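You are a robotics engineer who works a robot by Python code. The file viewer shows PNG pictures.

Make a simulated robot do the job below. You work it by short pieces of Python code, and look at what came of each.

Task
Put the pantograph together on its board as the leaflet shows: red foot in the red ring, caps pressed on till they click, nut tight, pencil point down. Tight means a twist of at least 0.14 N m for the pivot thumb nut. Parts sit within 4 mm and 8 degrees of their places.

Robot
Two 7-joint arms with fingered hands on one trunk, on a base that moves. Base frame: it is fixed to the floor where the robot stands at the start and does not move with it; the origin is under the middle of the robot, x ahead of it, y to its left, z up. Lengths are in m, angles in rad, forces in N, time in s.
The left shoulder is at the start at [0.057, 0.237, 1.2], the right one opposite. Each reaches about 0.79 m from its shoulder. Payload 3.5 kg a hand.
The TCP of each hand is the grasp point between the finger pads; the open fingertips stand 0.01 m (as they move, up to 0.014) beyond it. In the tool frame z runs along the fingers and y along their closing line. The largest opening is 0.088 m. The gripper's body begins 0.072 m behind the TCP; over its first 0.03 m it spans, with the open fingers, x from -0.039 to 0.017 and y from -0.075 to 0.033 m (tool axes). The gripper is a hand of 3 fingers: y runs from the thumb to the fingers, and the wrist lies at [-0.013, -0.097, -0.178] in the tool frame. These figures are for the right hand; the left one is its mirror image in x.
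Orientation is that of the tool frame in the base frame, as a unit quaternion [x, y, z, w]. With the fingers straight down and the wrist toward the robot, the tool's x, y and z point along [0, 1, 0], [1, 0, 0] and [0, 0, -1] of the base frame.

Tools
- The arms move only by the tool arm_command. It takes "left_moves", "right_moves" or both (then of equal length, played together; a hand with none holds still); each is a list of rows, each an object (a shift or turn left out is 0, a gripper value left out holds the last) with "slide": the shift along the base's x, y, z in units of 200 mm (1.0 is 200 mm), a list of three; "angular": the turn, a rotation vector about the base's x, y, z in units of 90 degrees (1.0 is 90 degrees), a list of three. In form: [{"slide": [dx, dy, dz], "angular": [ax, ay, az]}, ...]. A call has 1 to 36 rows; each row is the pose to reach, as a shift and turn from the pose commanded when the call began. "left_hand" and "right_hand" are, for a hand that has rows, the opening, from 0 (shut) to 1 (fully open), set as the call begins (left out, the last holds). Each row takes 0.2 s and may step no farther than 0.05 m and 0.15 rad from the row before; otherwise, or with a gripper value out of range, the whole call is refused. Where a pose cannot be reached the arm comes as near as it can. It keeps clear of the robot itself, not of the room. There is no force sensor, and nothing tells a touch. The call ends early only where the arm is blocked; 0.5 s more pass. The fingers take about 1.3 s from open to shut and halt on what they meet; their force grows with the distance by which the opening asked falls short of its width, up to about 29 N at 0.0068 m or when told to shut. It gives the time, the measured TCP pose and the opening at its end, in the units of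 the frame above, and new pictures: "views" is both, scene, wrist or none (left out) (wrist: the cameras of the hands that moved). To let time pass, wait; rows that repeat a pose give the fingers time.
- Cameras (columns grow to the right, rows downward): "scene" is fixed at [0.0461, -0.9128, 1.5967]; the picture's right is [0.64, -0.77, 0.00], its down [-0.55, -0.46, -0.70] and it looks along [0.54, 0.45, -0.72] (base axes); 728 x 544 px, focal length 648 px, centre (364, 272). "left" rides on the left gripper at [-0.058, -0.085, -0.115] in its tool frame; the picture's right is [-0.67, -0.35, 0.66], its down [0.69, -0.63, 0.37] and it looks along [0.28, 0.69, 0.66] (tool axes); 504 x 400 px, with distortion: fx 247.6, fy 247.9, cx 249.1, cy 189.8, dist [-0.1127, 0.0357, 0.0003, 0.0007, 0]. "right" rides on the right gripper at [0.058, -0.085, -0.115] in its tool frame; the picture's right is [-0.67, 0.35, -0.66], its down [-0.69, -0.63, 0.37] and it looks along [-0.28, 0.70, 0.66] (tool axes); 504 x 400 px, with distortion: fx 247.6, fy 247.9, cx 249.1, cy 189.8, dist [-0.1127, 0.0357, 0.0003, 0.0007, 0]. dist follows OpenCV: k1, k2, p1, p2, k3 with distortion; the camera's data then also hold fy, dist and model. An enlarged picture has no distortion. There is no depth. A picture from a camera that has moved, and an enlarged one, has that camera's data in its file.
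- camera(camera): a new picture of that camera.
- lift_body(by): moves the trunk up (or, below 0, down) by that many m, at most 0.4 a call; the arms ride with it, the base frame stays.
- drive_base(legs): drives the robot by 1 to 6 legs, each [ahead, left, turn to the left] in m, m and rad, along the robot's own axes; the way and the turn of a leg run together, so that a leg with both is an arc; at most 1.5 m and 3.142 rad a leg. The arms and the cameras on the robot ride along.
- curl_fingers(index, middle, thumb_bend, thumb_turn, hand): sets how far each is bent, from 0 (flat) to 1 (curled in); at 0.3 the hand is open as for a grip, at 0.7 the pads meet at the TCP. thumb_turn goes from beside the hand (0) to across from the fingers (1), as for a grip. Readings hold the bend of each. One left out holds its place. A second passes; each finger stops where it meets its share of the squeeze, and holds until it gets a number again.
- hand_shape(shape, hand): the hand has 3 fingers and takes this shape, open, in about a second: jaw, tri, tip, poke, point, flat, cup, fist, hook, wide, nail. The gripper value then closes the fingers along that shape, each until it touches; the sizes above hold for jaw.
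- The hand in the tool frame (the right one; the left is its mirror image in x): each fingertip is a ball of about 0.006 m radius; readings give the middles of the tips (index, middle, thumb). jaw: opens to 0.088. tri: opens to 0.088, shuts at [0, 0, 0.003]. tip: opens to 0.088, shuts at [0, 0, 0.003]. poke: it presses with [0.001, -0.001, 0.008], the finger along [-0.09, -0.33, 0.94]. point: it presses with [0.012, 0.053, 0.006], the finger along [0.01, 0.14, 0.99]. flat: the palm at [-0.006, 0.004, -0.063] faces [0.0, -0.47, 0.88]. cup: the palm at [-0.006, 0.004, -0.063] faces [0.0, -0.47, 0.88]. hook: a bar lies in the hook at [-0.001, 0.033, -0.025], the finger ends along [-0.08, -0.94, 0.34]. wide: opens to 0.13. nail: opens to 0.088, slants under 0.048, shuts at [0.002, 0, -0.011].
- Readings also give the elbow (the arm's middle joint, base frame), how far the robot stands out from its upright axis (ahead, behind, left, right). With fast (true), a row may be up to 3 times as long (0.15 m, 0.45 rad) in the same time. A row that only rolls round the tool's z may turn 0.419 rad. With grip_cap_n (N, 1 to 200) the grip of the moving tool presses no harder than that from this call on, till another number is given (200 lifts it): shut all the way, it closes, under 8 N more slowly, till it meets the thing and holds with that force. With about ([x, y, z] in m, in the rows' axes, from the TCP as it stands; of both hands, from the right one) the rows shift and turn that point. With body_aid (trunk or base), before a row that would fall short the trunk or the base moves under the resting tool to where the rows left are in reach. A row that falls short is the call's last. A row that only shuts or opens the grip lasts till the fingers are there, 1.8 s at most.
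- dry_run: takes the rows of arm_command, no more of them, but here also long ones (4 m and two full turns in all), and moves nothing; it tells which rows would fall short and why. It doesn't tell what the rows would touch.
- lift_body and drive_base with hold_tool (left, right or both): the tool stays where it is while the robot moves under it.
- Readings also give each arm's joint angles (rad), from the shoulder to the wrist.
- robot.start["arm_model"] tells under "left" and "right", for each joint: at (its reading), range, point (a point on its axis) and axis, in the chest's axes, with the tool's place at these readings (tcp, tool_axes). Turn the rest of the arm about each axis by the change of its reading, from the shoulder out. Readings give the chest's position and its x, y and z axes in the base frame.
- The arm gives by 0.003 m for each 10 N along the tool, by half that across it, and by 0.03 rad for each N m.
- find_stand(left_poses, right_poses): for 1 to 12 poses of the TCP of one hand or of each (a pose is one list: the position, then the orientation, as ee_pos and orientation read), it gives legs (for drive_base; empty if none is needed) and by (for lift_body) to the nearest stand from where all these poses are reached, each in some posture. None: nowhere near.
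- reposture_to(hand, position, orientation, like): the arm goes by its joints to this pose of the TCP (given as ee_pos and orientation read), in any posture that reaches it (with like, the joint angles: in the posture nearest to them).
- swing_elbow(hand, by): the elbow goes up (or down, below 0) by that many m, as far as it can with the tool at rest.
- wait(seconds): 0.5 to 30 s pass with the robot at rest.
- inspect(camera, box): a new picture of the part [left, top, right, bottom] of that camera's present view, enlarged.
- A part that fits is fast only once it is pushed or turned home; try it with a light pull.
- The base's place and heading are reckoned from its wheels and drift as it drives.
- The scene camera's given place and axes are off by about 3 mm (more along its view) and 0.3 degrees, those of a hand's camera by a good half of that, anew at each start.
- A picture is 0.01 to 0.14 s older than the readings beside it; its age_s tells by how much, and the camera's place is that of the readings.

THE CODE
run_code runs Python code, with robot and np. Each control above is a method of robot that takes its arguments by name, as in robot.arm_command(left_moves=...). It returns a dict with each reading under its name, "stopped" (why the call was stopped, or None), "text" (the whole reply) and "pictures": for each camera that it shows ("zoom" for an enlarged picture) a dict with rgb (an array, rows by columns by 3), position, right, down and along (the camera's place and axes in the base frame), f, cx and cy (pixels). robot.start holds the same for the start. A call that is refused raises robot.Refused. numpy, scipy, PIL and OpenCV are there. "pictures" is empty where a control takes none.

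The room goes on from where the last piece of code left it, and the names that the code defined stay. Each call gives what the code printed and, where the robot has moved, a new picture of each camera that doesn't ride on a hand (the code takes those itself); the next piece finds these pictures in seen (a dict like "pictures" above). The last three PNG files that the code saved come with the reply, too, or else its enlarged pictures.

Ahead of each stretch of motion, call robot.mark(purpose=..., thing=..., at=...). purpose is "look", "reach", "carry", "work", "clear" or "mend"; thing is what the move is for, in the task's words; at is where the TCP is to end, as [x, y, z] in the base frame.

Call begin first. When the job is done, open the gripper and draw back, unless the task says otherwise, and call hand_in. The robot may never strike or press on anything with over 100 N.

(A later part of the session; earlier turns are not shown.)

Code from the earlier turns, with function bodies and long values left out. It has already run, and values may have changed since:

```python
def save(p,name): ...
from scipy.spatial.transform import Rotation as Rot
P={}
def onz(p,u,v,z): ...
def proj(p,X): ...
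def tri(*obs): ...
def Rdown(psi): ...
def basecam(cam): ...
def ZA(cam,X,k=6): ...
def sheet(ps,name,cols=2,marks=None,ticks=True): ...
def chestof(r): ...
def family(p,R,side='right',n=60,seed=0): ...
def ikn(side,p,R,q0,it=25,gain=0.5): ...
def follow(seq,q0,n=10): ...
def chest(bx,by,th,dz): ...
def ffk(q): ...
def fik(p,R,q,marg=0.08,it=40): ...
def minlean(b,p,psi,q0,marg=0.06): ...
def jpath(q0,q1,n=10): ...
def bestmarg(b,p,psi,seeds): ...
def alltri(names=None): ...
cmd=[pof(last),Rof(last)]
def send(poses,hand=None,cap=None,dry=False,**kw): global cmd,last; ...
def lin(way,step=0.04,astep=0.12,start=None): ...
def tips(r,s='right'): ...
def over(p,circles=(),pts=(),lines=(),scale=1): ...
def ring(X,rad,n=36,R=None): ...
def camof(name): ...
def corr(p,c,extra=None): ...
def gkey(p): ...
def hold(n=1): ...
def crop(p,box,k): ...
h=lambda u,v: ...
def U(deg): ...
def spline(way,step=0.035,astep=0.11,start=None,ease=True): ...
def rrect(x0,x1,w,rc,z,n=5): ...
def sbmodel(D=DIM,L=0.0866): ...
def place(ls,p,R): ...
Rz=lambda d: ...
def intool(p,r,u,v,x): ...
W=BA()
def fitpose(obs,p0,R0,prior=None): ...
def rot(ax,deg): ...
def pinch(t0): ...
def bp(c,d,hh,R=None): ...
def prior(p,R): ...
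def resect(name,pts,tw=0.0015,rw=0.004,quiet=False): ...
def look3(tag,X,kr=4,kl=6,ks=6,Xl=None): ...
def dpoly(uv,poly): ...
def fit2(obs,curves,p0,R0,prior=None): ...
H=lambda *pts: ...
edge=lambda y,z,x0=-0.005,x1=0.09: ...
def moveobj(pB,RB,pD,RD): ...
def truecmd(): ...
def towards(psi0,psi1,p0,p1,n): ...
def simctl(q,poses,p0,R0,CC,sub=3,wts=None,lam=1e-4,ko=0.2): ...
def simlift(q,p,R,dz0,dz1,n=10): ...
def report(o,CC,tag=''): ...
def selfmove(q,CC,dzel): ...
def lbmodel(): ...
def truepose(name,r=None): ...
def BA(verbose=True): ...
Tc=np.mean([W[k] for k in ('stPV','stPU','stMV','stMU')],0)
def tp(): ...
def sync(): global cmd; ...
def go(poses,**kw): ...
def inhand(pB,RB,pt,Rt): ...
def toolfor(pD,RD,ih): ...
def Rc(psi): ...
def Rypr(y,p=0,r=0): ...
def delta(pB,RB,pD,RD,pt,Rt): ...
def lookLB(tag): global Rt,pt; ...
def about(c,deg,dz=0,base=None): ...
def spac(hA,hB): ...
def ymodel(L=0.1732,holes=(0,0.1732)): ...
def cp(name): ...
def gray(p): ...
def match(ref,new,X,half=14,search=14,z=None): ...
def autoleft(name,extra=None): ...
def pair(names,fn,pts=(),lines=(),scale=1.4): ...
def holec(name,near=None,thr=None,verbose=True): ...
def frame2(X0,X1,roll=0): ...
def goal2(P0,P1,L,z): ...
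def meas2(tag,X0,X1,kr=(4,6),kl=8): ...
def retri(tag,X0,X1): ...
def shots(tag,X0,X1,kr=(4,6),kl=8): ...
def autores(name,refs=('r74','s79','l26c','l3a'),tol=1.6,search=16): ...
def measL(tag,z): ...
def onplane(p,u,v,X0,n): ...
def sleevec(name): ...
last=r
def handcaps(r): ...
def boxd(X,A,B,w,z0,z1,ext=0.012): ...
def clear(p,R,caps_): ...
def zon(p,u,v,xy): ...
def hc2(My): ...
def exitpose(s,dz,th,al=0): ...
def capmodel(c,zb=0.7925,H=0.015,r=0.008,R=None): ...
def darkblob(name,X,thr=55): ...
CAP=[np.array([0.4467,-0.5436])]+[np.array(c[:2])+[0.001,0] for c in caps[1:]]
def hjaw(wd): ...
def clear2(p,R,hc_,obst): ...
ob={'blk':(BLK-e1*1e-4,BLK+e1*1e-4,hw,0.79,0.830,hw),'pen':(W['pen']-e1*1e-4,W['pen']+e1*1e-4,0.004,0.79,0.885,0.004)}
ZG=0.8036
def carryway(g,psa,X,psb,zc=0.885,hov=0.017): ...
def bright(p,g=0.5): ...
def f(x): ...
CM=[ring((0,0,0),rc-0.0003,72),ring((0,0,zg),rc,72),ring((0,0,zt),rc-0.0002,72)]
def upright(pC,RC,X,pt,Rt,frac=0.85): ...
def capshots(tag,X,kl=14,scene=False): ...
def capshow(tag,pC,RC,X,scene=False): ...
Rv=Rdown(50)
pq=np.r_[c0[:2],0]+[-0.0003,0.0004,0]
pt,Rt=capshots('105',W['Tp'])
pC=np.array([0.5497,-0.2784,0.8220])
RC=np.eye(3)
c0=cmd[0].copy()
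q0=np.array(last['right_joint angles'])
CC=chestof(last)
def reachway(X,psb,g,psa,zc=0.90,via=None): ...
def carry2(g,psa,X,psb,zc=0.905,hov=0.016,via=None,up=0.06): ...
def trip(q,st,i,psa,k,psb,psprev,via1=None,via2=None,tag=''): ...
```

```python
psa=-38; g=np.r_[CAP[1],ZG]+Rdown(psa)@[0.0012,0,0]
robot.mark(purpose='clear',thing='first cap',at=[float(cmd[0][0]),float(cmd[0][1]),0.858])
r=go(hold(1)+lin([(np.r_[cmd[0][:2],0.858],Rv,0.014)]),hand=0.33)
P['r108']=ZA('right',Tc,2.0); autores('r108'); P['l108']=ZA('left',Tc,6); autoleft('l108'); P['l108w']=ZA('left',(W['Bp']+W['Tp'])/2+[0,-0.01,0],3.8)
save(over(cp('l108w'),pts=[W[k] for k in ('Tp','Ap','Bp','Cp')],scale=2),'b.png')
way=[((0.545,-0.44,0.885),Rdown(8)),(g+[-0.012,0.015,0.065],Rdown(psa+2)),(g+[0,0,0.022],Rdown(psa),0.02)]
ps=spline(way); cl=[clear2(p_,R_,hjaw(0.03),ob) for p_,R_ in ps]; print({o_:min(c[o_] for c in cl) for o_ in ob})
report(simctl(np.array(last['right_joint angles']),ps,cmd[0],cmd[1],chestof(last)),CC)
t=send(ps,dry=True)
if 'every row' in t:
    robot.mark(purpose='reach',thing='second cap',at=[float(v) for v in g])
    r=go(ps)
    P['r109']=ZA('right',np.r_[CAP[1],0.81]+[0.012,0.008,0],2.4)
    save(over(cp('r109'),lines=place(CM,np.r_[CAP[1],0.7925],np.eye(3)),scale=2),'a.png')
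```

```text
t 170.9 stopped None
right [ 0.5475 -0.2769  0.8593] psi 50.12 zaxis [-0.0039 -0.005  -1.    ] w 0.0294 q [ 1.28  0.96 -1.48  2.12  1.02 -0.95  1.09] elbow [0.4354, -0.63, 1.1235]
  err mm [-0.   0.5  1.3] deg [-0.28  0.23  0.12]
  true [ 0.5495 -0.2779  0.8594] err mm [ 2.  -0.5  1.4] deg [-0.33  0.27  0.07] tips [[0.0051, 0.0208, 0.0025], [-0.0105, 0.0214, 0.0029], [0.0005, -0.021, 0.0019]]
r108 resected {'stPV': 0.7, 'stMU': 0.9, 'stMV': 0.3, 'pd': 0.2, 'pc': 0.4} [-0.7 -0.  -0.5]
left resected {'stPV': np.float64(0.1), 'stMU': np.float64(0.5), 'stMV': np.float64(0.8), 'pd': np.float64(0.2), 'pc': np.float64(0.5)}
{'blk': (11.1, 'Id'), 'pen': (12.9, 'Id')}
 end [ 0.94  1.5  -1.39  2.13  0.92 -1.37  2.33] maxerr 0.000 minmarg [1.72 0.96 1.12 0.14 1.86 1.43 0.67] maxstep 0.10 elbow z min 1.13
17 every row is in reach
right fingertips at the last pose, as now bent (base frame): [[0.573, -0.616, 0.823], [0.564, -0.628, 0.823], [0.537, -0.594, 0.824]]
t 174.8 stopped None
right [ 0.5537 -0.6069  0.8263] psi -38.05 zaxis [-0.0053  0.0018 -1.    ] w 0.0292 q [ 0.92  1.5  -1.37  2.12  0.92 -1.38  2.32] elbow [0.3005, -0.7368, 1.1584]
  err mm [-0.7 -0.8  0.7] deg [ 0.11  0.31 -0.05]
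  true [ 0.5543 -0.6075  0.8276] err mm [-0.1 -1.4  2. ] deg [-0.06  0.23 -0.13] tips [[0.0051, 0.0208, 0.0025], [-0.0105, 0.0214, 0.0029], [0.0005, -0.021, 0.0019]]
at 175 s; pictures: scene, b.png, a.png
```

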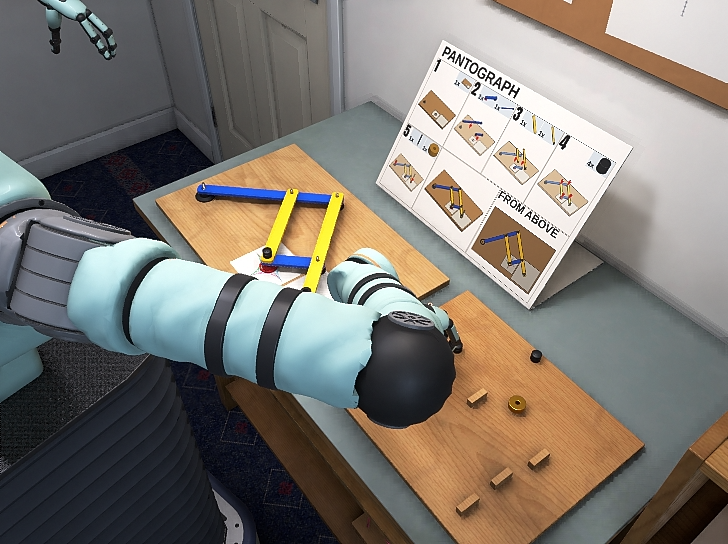

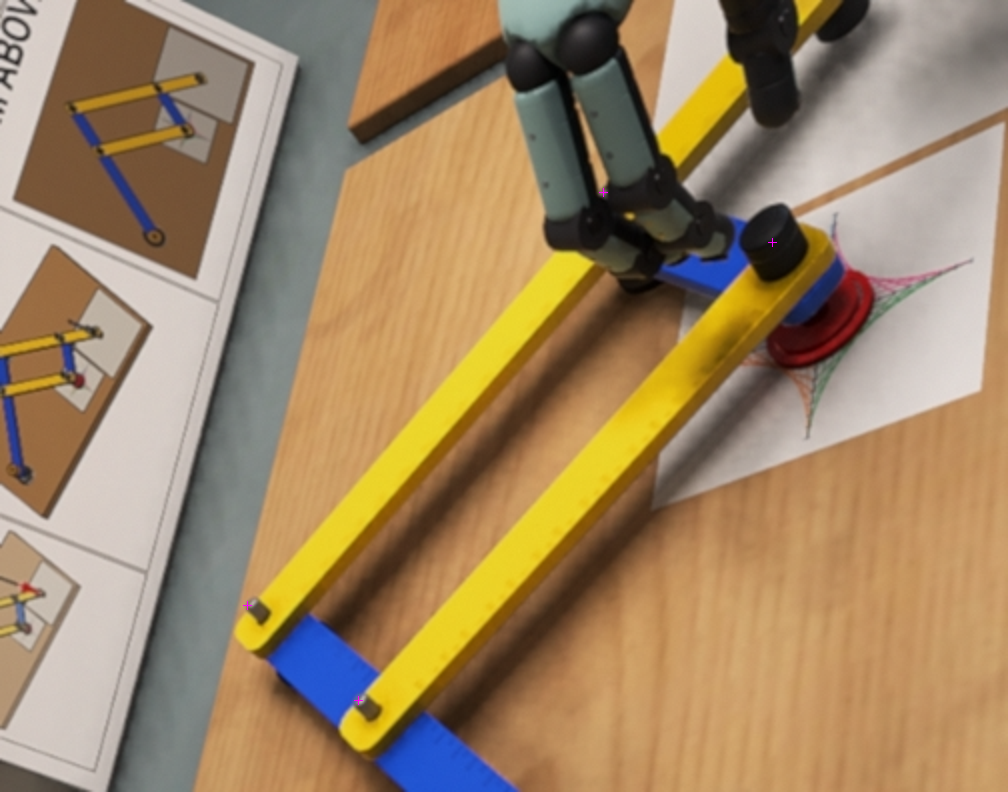

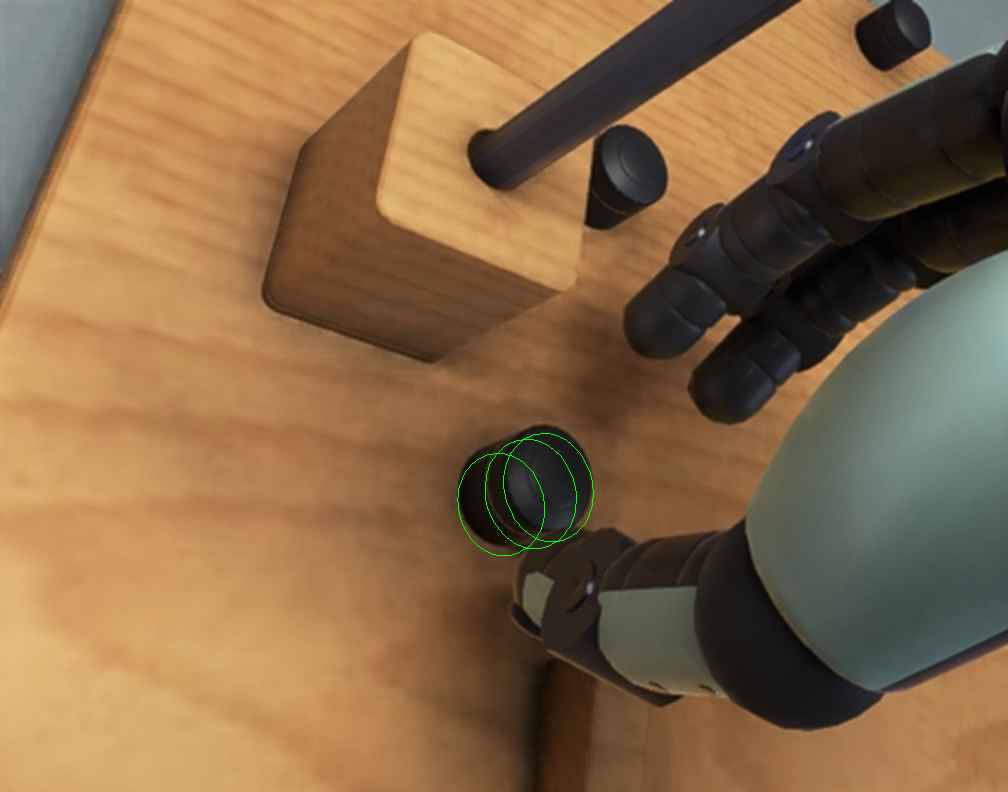

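```python
def capcorr(name,c,du,dv):
    p=cp(name); X=np.r_[c,0.80]; uv=proj(p,X); return onz(p,uv[0]+du/2,uv[1]+dv/2,0.80)[:2]
c=capcorr('r109',CAP[1],-1,-9); print(c,CAP[1]); c=(c+CAP[1])/2
Ra=Rdown(psa); g=np.r_[c,ZG-0.0005]+Ra@[0.002,0,0]
P['l109']=ZA('left',Tc,6); autoleft('l109'); P['l109C']=ZA('left',W['Cp'],16); P['s109C']=ZA('scene',W['Cp'],16)
sheet([over(cp(n),pts=[W['Cp']]) for n in ('s109C','l109C')],'b.png')
r=go([(g+[0,0,0.011],Ra),(g+[0,0,0.004],Ra),(g,Ra)])
P['r110']=ZA('right',np.r_[c,0.802],4); pt,Rt=truepose('r110')
a=over(cp('r110'),lines=place(CM,np.r_[c,0.7925],np.eye(3)))
if abs(pt[2]-ZG)<0.0015:
    r=go(hold(1),hand=0.0,cap=7)
P['r111']=ZA('right',np.r_[c,0.802],4)
sheet([a,over(bright(cp('r111')),lines=place(CM,np.r_[c,0.7925],np.eye(3)))],'a.png')
```

```text
[ 0.555 -0.607] [ 0.5536 -0.607 ]
left resected {'stPV': np.float64(0.1), 'stMU': np.float64(0.0), 'stMV': np.float64(0.2), 'pd': np.float64(0.1), 'pc': np.float64(0.2)}
b.png tile 728 544
t 176.3 stopped None
right [ 0.5545 -0.6079  0.8038] psi -38.05 zaxis [-0.0053  0.0018 -1.    ] w 0.0292 q [ 0.93  1.46 -1.43  2.08  0.87 -1.35  2.35] elbow [0.3098, -0.7319, 1.1439]
  err mm [-1.1 -2.5  0.7] deg [ 0.11  0.31 -0.05]
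  true [ 0.5549 -0.607   0.804 ] err mm [-0.7 -1.6  0.9] deg [-0.    0.17 -0.09] tips [[0.0051, 0.0208, 0.0025], [-0.0105, 0.0214, 0.0029], [0.0005, -0.021, 0.0019]]
t 177.6 stopped None
right [ 0.5545 -0.608   0.804 ] psi -38.05 zaxis [-0.0053  0.0018 -1.    ] w 0.009 q [ 0.93  1.46 -1.43  2.08  0.87 -1.35  2.35] elbow [0.3095, -0.7317, 1.1513]
  err mm [-1.1 -2.6  0.9] deg [ 0.11  0.31 -0.05]
  true [ 0.5548 -0.6071  0.8042] err mm [-0.8 -1.7  1.1] deg [-0.    0.16 -0.09] tips [[0.0054, 0.0095, 0.0038], [-0.01, 0.0069, 0.0046], [0.0006, -0.0159, 0.0021]]
a.png tile 504 396
at 178 s; pictures: scene, b.png, a.png
```

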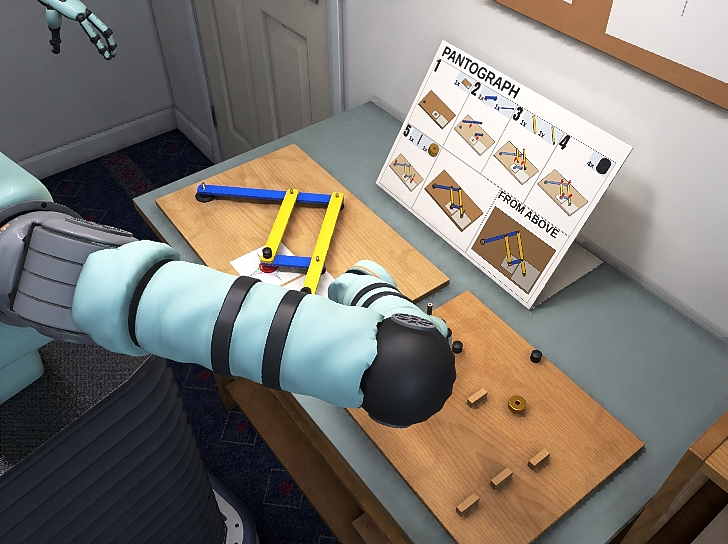

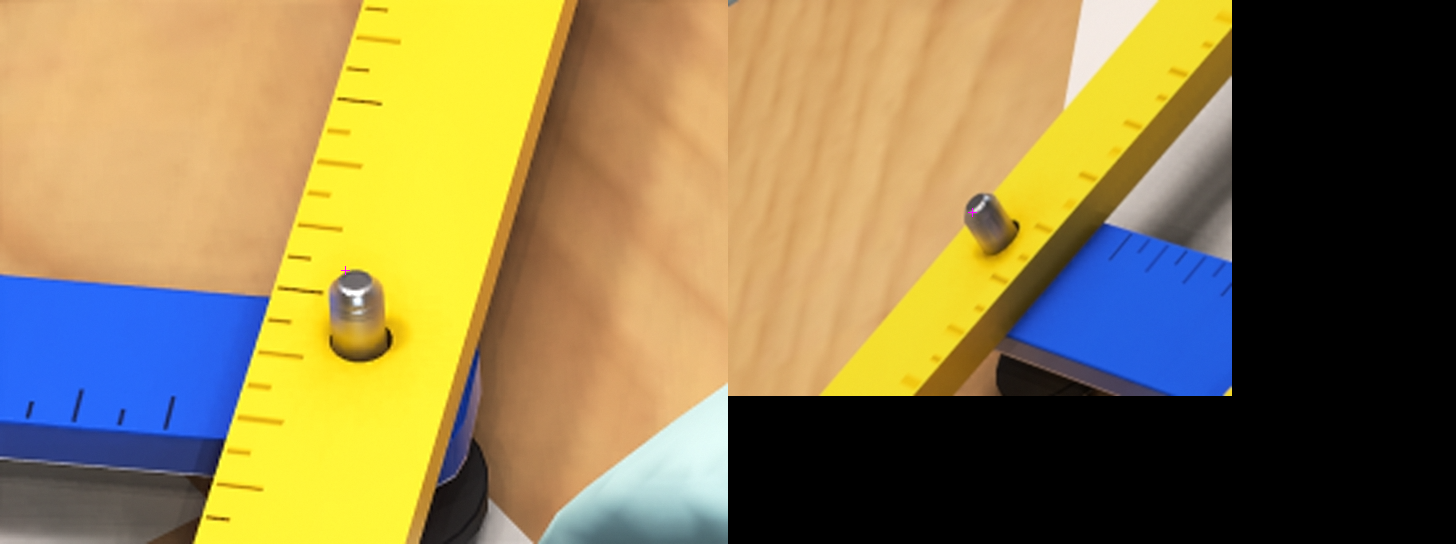

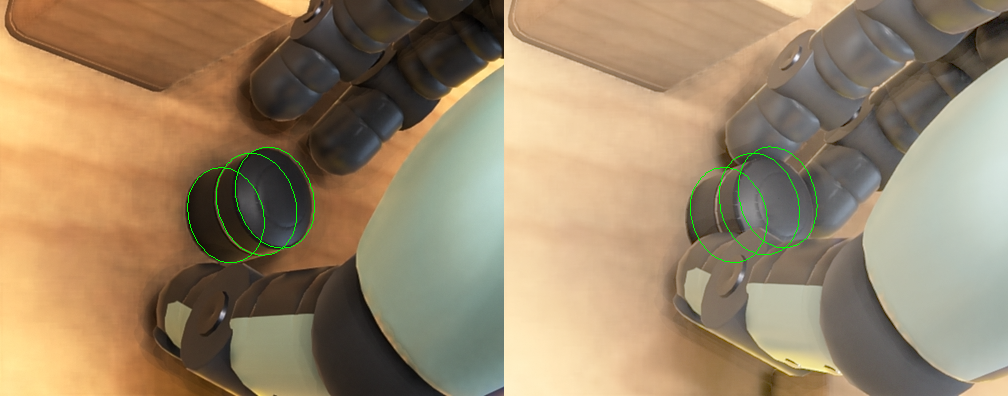

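```python
t=tri((cp('s109C'),355,279),(cp('l109C'),977-728,203)); print(t); W['Cp']=np.r_[t[0][:2],0.8298]
psb=28; Rb=Rdown(psb); XT=W['Cp']+Rb@[0.002,0,0]
way=[(g+[0,0,0.03],Ra,0.015),(g+[-0.012,0.012,0.07],Rdown(psa+2)),((0.555,-0.48,0.89),Rdown(2)),(XT+[-0.003,-0.015,0.04],Rdown(psb-2)),(XT+[0,0,0.0155],Rb,0.02)]
ps=spline(way); cl=[clear2(p_,R_,hjaw(0.016),ob) for p_,R_ in ps]; print({o_:min(c[o_] for c in cl) for o_ in ob})
t=send(ps,dry=True)
if 'every row' in t:
    robot.mark(purpose='carry',thing='second cap',at=[float(XT[0]),float(XT[1]),0.835])
    r=go(ps)
    pt,Rt=capshots('112',W['Cp']+[0,0,0.006]); pC,RC=pt+Rt@[-0.002,0,0.0105],np.eye(3); capshow('112',pC,RC,W['Cp'])
```

```text
(array([ 0.5972, -0.3513,  0.8298]), [0.0003, 0.0003])
{'blk': (7.4, 'Id'), 'pen': (13.8, 'palm1')}
15 every row is in reach
right fingertips at the last pose, as now bent (base frame): [[0.601, -0.342, 0.842], [0.606, -0.356, 0.842], [0.581, -0.358, 0.844]]
t 181.1 stopped None
right [ 0.5962 -0.35    0.8462] psi 28.15 zaxis [-0.0031 -0.0051 -1.    ] w 0.0073 q [ 1.18  1.06 -1.41  2.05  0.93 -1.04  1.36] elbow [0.4079, -0.6583, 1.1203]
  err mm [-0.  -0.4  0.9] deg [-0.29  0.18  0.15]
  true [ 0.597  -0.3484  0.8476] err mm [0.8 1.1 2.3] deg [-0.31  0.03  0.21] tips [[0.005, 0.0082, 0.0041], [-0.0097, 0.0076, 0.003], [0.0009, -0.0136, 0.0025]]
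left resected {'stPV': np.float64(0.1), 'stMU': np.float64(0.1), 'stMV': np.float64(0.1), 'pd': np.float64(0.1), 'pc': np.float64(0.2)}
r112 resected {'stPV': 0.9, 'stMV': 0.8} [-0.6  0.2  0.8]
at 181 s; pictures: scene, a.png, b.png
```

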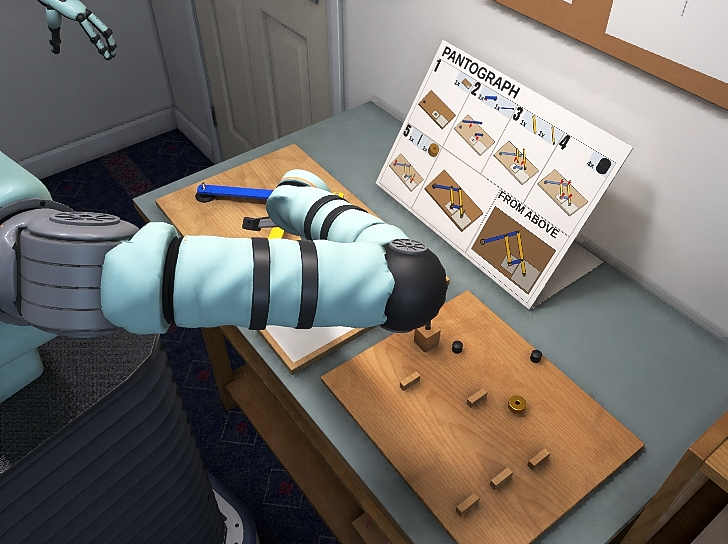

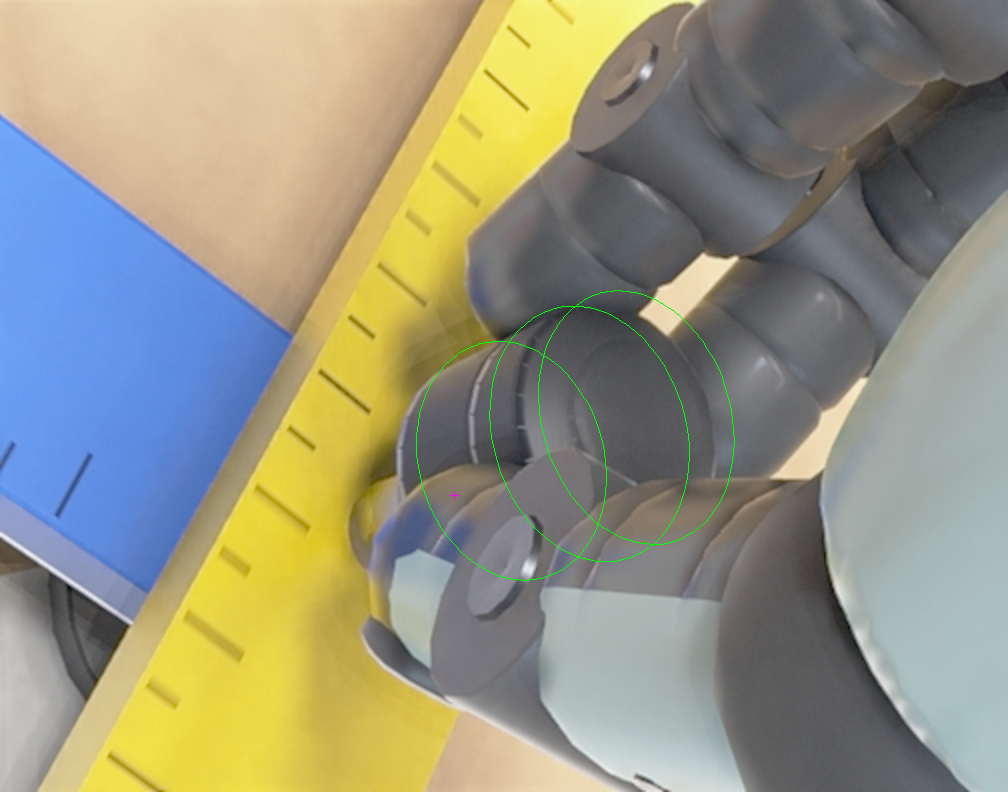

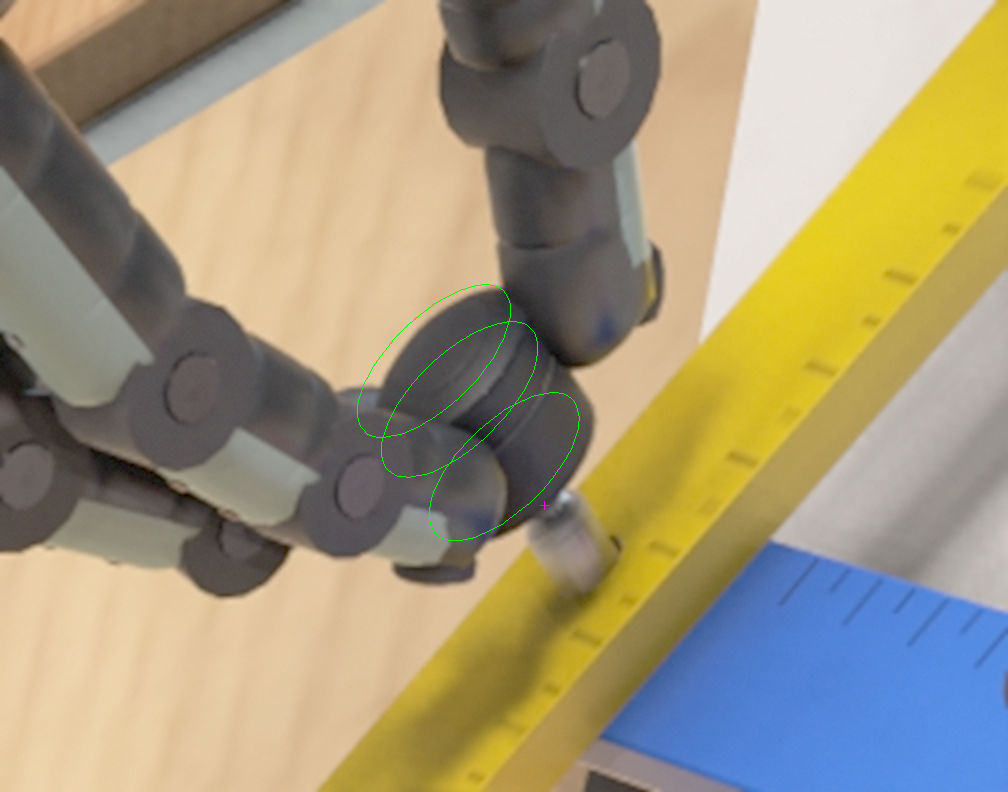

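```python
pC,RC=fit2([],[('r112c',CM[0],H((397,470),(405,420),(435,378))),('r112c',CM[1],H((472,440),(476,390),(500,347))),('r112c',CM[2],H((522,425),(527,365),(550,322),(640,320),(690,365),(713,450))),
   ('l112c',CM[0],H((594,420),(580,468),(545,505),(510,530))),('l112c',CM[1],H((553,365),(535,410),(505,442))),('l112c',CM[2],H((500,290),(455,303),(410,345),(385,390),(520,335),(498,378),(460,418)))],pC,np.eye(3))
print('tilt',np.degrees(RC[:2,2]),'off',(pC-W['Cp'])*1000); ihc=inhand(pC,RC,pt,Rt)
Lq=place(CM,pC,RC)+[ring(W['Cp']-[0,0,0.0081],0.003)]
sheet([over(bright(cp(n)),lines=Lq) for n in ('r112c','l112c')],'a.png')
```

```text
res [ 0.2 -0.3 -0.3 -0.4 -0.2 -0.4 -0.6 -0.7  1.1 -0.2  1.7 -0.3 -0.5  0.8 -1.2 -1.7  1.3  2.1  0.5 -0.2  0.4 -0.7 -2.5 -0.1 -0.2 -0.4]
pose [ 0.5971 -0.3512  0.8345] yaw,pitch,roll [-1.33  1.78 -1.76]
tilt [1.8183 1.7219] off [-0.0823  0.1644  4.7219]
in hand: origin [-0.0022 -0.0012  0.0121] x axis [-0.4908  0.8707  0.0302] z axis [ 0.0064  0.0383 -0.9992]
a.png tile 504 396
at 181 s; pictures: a.png
```

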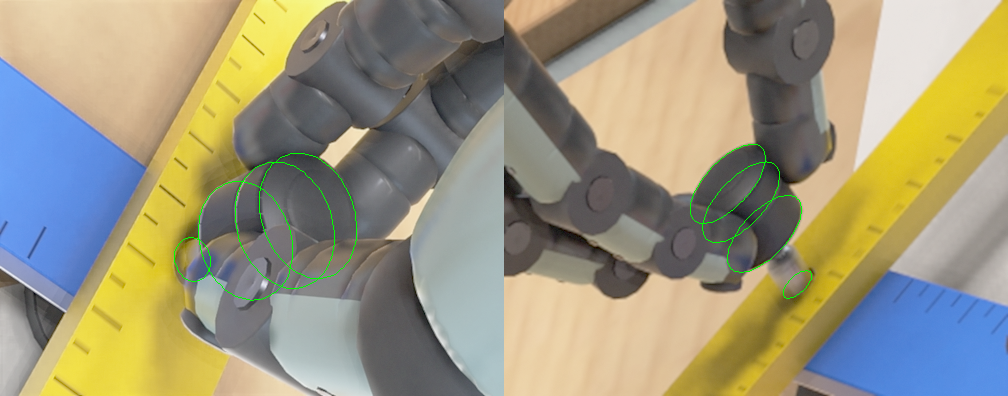

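```python
c0=cmd[0].copy()
r=go([(c0+[0,0,-z],Rb) for z in (0.003,0.006,0.009,0.0108)])
pt,Rt=capshots('113',W['Cp']); pC,RC=pt+Rt@ihc[0],Rt@ihc[1]; print('pred',pC)
a=[over(bright(cp(n)),lines=place(CM,pC,RC)) for n in ('r113c','l113c')]; sheet(a,'c.png')
```

```text
t 182.2 stopped None
right [ 0.5967 -0.3487  0.8336] psi 28.15 zaxis [-0.0003 -0.0045 -1.    ] w 0.0073 q [ 1.15  1.05 -1.41  2.04  0.89 -1.02  1.36] elbow [0.4096, -0.6572, 1.1085]
  err mm [ 0.5  0.9 -0.9] deg [-0.26  0.02  0.15]
  true [ 0.596  -0.3504  0.8347] err mm [-0.2 -0.8  0.2] deg [-0.25 -0.03 -0.01] tips [[0.005, 0.0082, 0.0041], [-0.0097, 0.0076, 0.003], [0.0009, -0.0136, 0.0025]]
left resected {'stPV': np.float64(0.1), 'stMU': np.float64(0.1), 'stMV': np.float64(0.1), 'pd': np.float64(0.1), 'pc': np.float64(0.2)}
r113 resected {'stPV': 0.5, 'stMV': 0.6} [-0.5 -0.5  0.6]
pred [ 0.5962 -0.3522  0.8221]
c.png tile 504 396
at 182 s; pictures: scene, c.png
```

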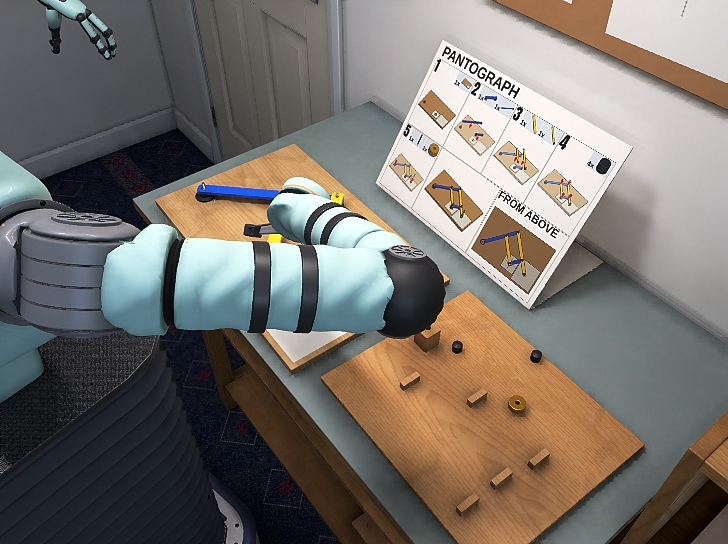

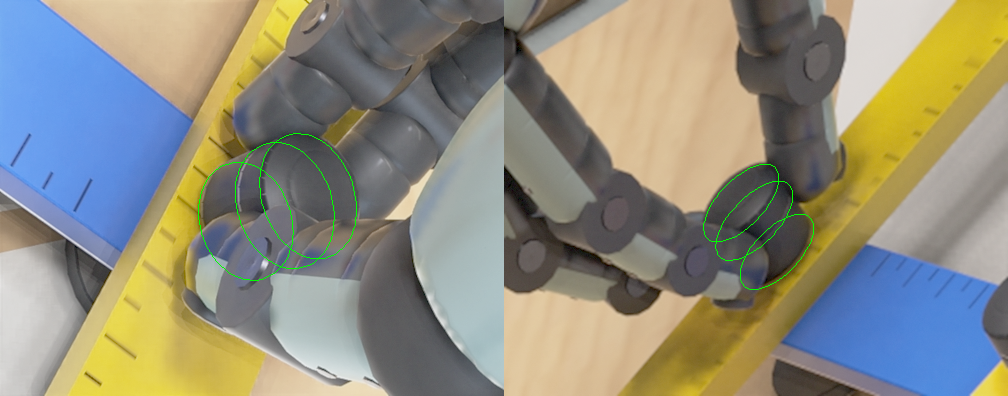

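```python
robot.mark(purpose='work',thing='second cap',at=[float(cmd[0][0]),float(cmd[0][1]),0.832])
c1=cmd[0].copy()
r=go([(c1,Rb),(c1+[0,0,-0.002],Rb),(c1+[0,0,-0.0045],Rb),(c1+[0,0,-0.007],Rb)],hand=0.0,cap=28)
pt,Rt=capshots('114',W['Cp']); pC,RC=np.array([0.5968,-0.3516,0.8220]),np.eye(3); print('rigid pred',pt+Rt@ihc[0]); capshow('114',pC,RC,W['Cp'])
```

```text
t 183.3 stopped None
right [ 0.5944 -0.3487  0.8304] psi 28.15 zaxis [ 0.0051 -0.0031 -1.    ] w 0.0048 q [ 1.14  1.04 -1.41  2.03  0.88 -1.02  1.36] elbow [0.4061, -0.6582, 1.1072]
  err mm [-1.8  0.9  2.9] deg [-0.18 -0.29  0.15]
  true [ 0.5952 -0.349   0.8306] err mm [-1.   0.5  3.1] deg [-0.21 -0.27  0.21] tips [[0.0062, 0.0047, 0.0025], [-0.0097, 0.0076, 0.003], [-0.0021, -0.0114, 0.0007]]
left resected {'stPV': np.float64(0.2), 'stMU': np.float64(0.1), 'stMV': np.float64(0.1), 'pd': np.float64(0.1), 'pc': np.float64(0.1)}
r114 resected {'stPV': 0.4, 'stMV': 0.3} [ 0.2 -0.3  0.5]
rigid pred [ 0.596  -0.3515  0.8185]
at 183 s; pictures: scene, a.png, b.png
```

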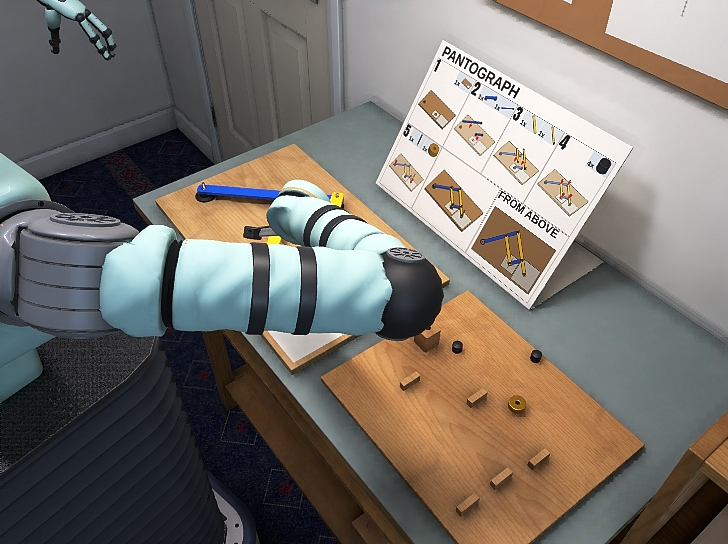

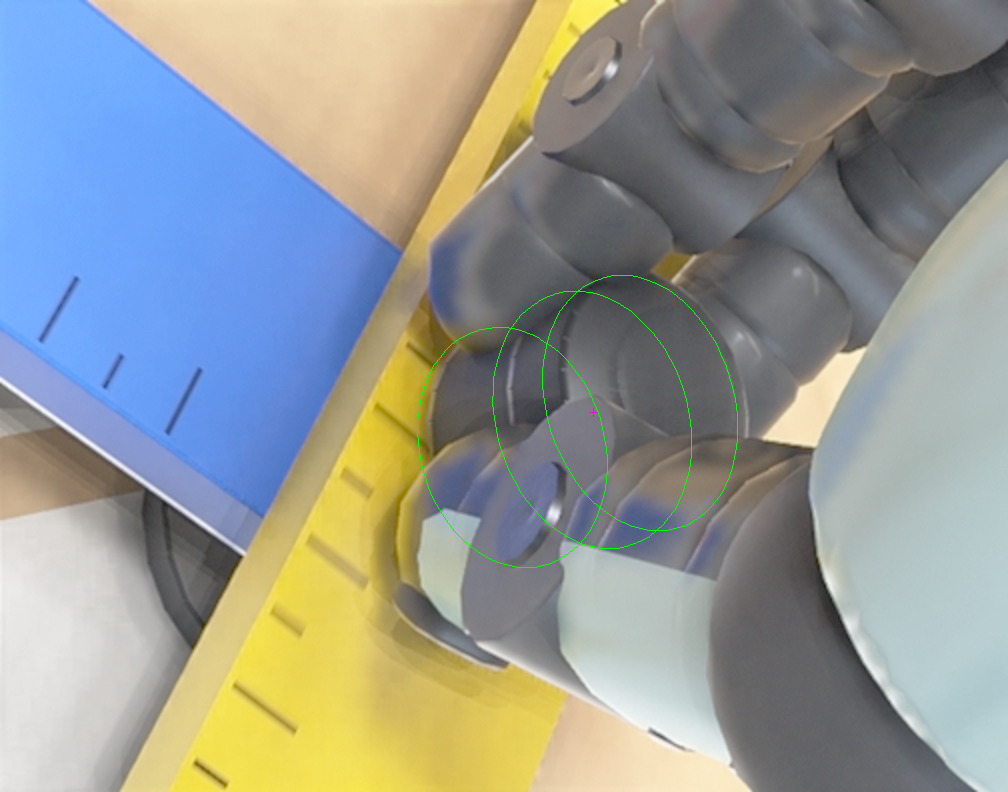

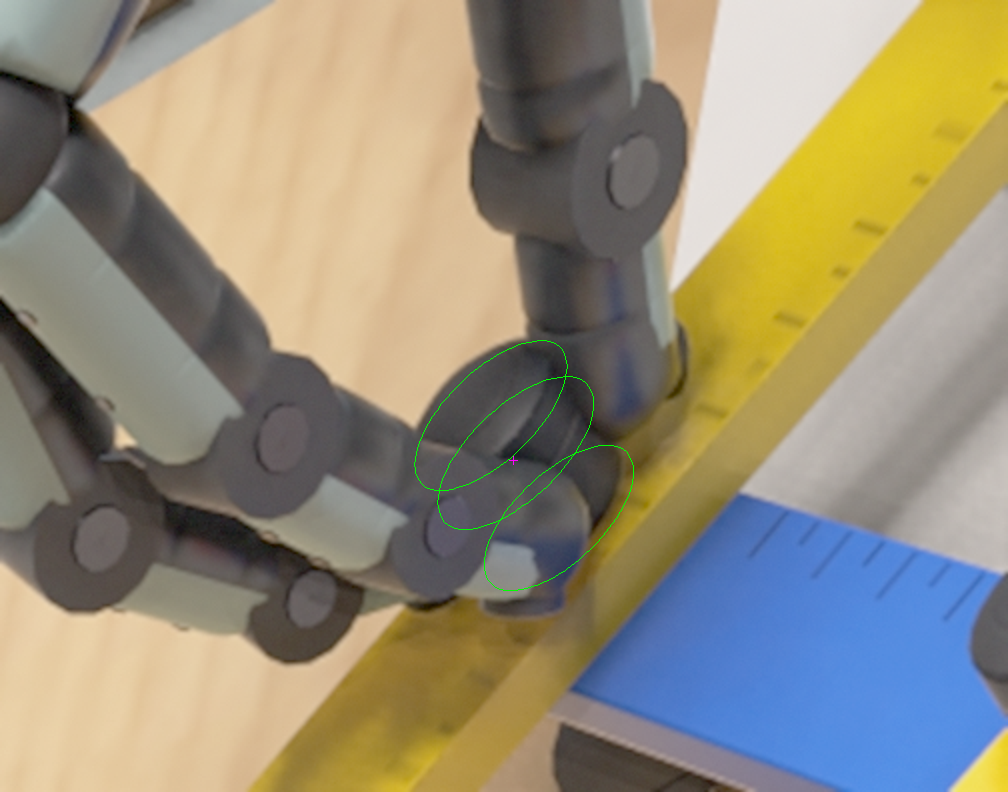

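```python
pC,RC=fit2([],[('r114c',CM[0],H((430,430),(437,380),(455,350))),('r114c',CM[1],H((511,400),(513,365),(525,338))),('r114c',CM[2],H((563,380),(568,330),(582,295),(680,290),(725,345),(747,420))),
   ('l114c',CM[0],H((622,465),(612,497),(595,525))),('l114c',CM[1],H((583,415),(565,447))),('l114c',CM[2],H((520,340),(470,368),(425,415),(555,380),(535,420),(512,447)))],pC,np.eye(3))
def toppose(c,R): return np.r_[c[:2],0]-R@[-0.002,0.0003,0]*[1,1,0]
pq=toppose(pC,Rb)+[0.0003,0,0]
r=go([(cmd[0]+[0,0,0.003],Rb),(cmd[0]+[0,0,0.004],Rb),(pq+[0,0,0.840],Rb),(pq+[0,0,0.8495],Rb)],hand=0.25,cap=200)
pt,Rt=capshots('115',W['Cp']); print('cap in tool',Rt.T@(pC-pt)); capshow('115',pC,RC,W['Cp'])
```

```text
res [ 0.1  0.7  0.8 -0.5 -0.4 -2.2 -0.4 -0.1  1.9 -0.6 -1.5 -1.1 -2.  -2.7 -2.4  1.2 -0.6  0.1 -0.6  0.3  1.5  1.1  0.6]
pose [ 0.5971 -0.3519  0.8225] yaw,pitch,roll [ 1.24  2.51 -0.06]
t 184.5 stopped None
right [ 0.5955 -0.3511  0.8493] psi 28.15 zaxis [ 0.0003 -0.0072 -1.    ] w 0.0246 q [ 1.18  1.07 -1.4   2.06  0.94 -1.04  1.35] elbow [0.4081, -0.6576, 1.1205]
  err mm [-0.7 -0.8 -0.2] deg [-0.41 -0.02  0.15]
  true [ 0.5967 -0.3497  0.8492] err mm [ 0.4  0.5 -0.3] deg [-0.2  -0.15  0.02] tips [[0.0047, 0.0175, 0.0032], [-0.009, 0.0173, 0.0031], [-0.0006, -0.019, 0.0022]]
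left resected {'stPV': np.float64(0.3), 'stMU': np.float64(0.2), 'stMV': np.float64(0.4), 'pd': np.float64(0.4), 'pc': np.float64(0.5)}
r115 resected {'stPV': 0.5, 'stMV': 0.3} [0.2 0.4 0.6]
cap in tool [-0.0011 -0.0008  0.0264]
at 184 s; pictures: scene, a.png, b.png
```

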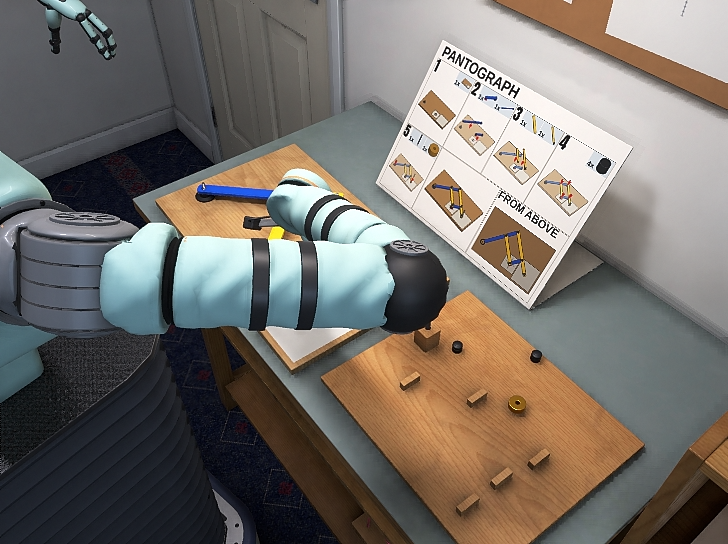

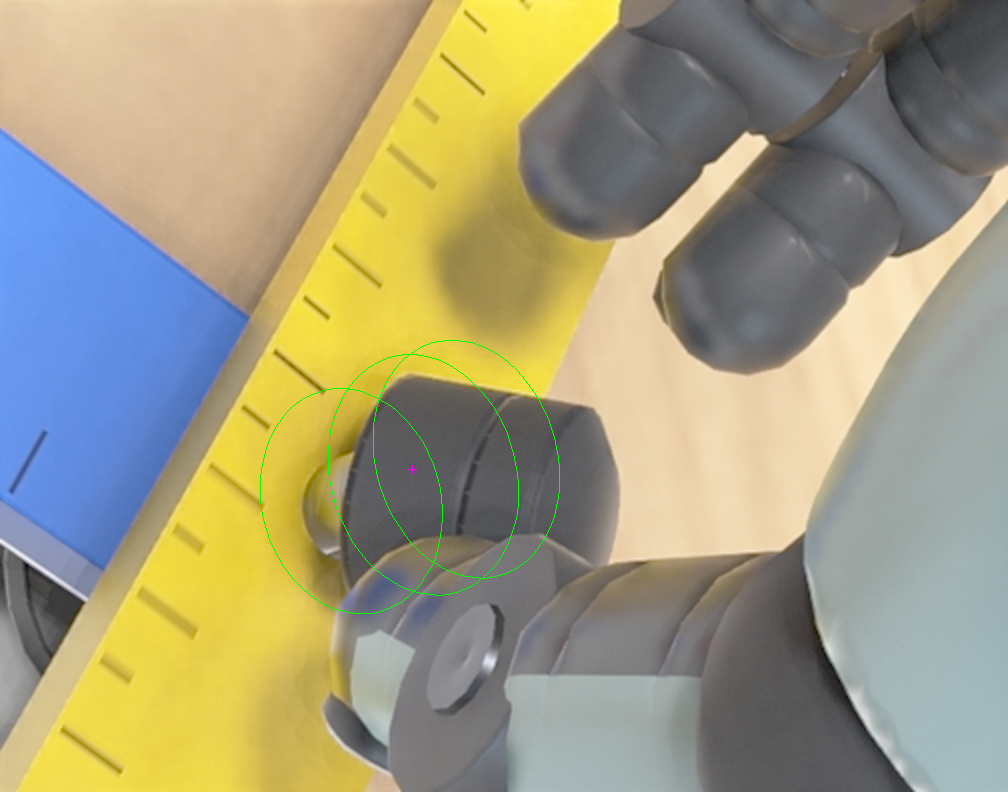

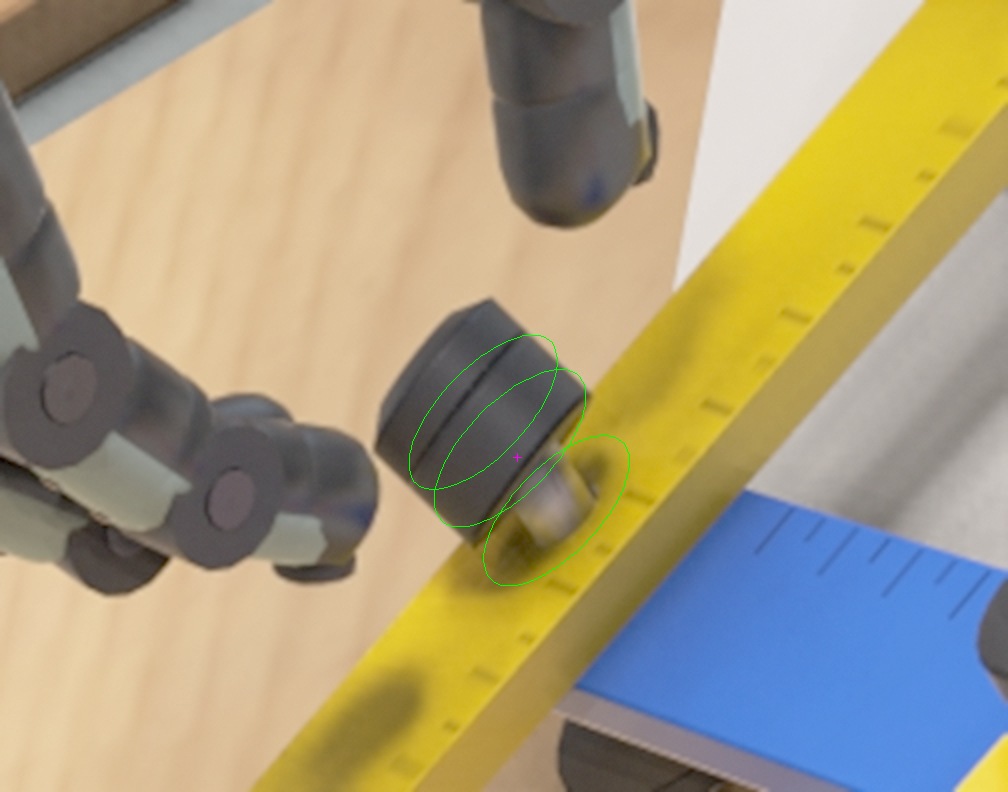

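```python
R0c=Rot.from_rotvec(np.radians(35)*Rt[:,1]*(1 if (Rot.from_rotvec(0.5*Rt[:,1]).as_matrix()[:,2]@Rt[:,0])<0 else -1)).as_matrix()
pC,RC=fit2([],[('r115c',CM[0],H((341,520),(350,460),(375,405),(400,378),(345,580))),('r115c',CM[1],H((461,525),(470,480),(490,425),(510,398))),('r115c',CM[2],H((532,520),(545,455),(570,412),(597,412),(615,460),(619,510))),
   ('l115c',CM[0],H((590,397),(555,435),(515,490),(480,540))),('l115c',CM[1],H((527,337),(485,375),(445,425),(412,480))),('l115c',CM[2],H((490,298),(455,312),(415,360),(380,415),(376,445)))],W['Cp']+[0,0,-0.001],R0c)
print('tilt',np.degrees(np.arccos(RC[2,2])),RC[:,2],'off',(pC-W['Cp'])*1000); inhand(pC,RC,pt,Rt); capshow('115',pC,RC,W['Cp'])
print(last['right_fingertips'])
```

```text
res [ 1.4  2.3  1.3  0.9  1.4 -1.2 -1.1 -0.6 -0.7 -1.3  1.1  0.9 -2.1  1.   4.3 -1.   2.6  1.2 -2.7 -1.6  2.8  2.4 -1.3 -0.5 -3.6 -4.  -2.3 -1.5]
pose [ 0.5967 -0.3522  0.8279] yaw,pitch,roll [ 7.79 17.61 33.15]
tilt 37.061319073230315 [ 0.3252 -0.5074  0.798 ] off [-0.5282 -0.8849 -1.8973]
in hand: origin [-0.0012 -0.0013  0.021 ] x axis [-0.3264  0.8946  0.3052] z axis [-0.6056  0.05   -0.7942]
[[0.0047, 0.0175, 0.0032], [-0.009, 0.0173, 0.0031], [-0.0006, -0.019, 0.0022]]
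at 184 s; pictures: a.png, b.png
```

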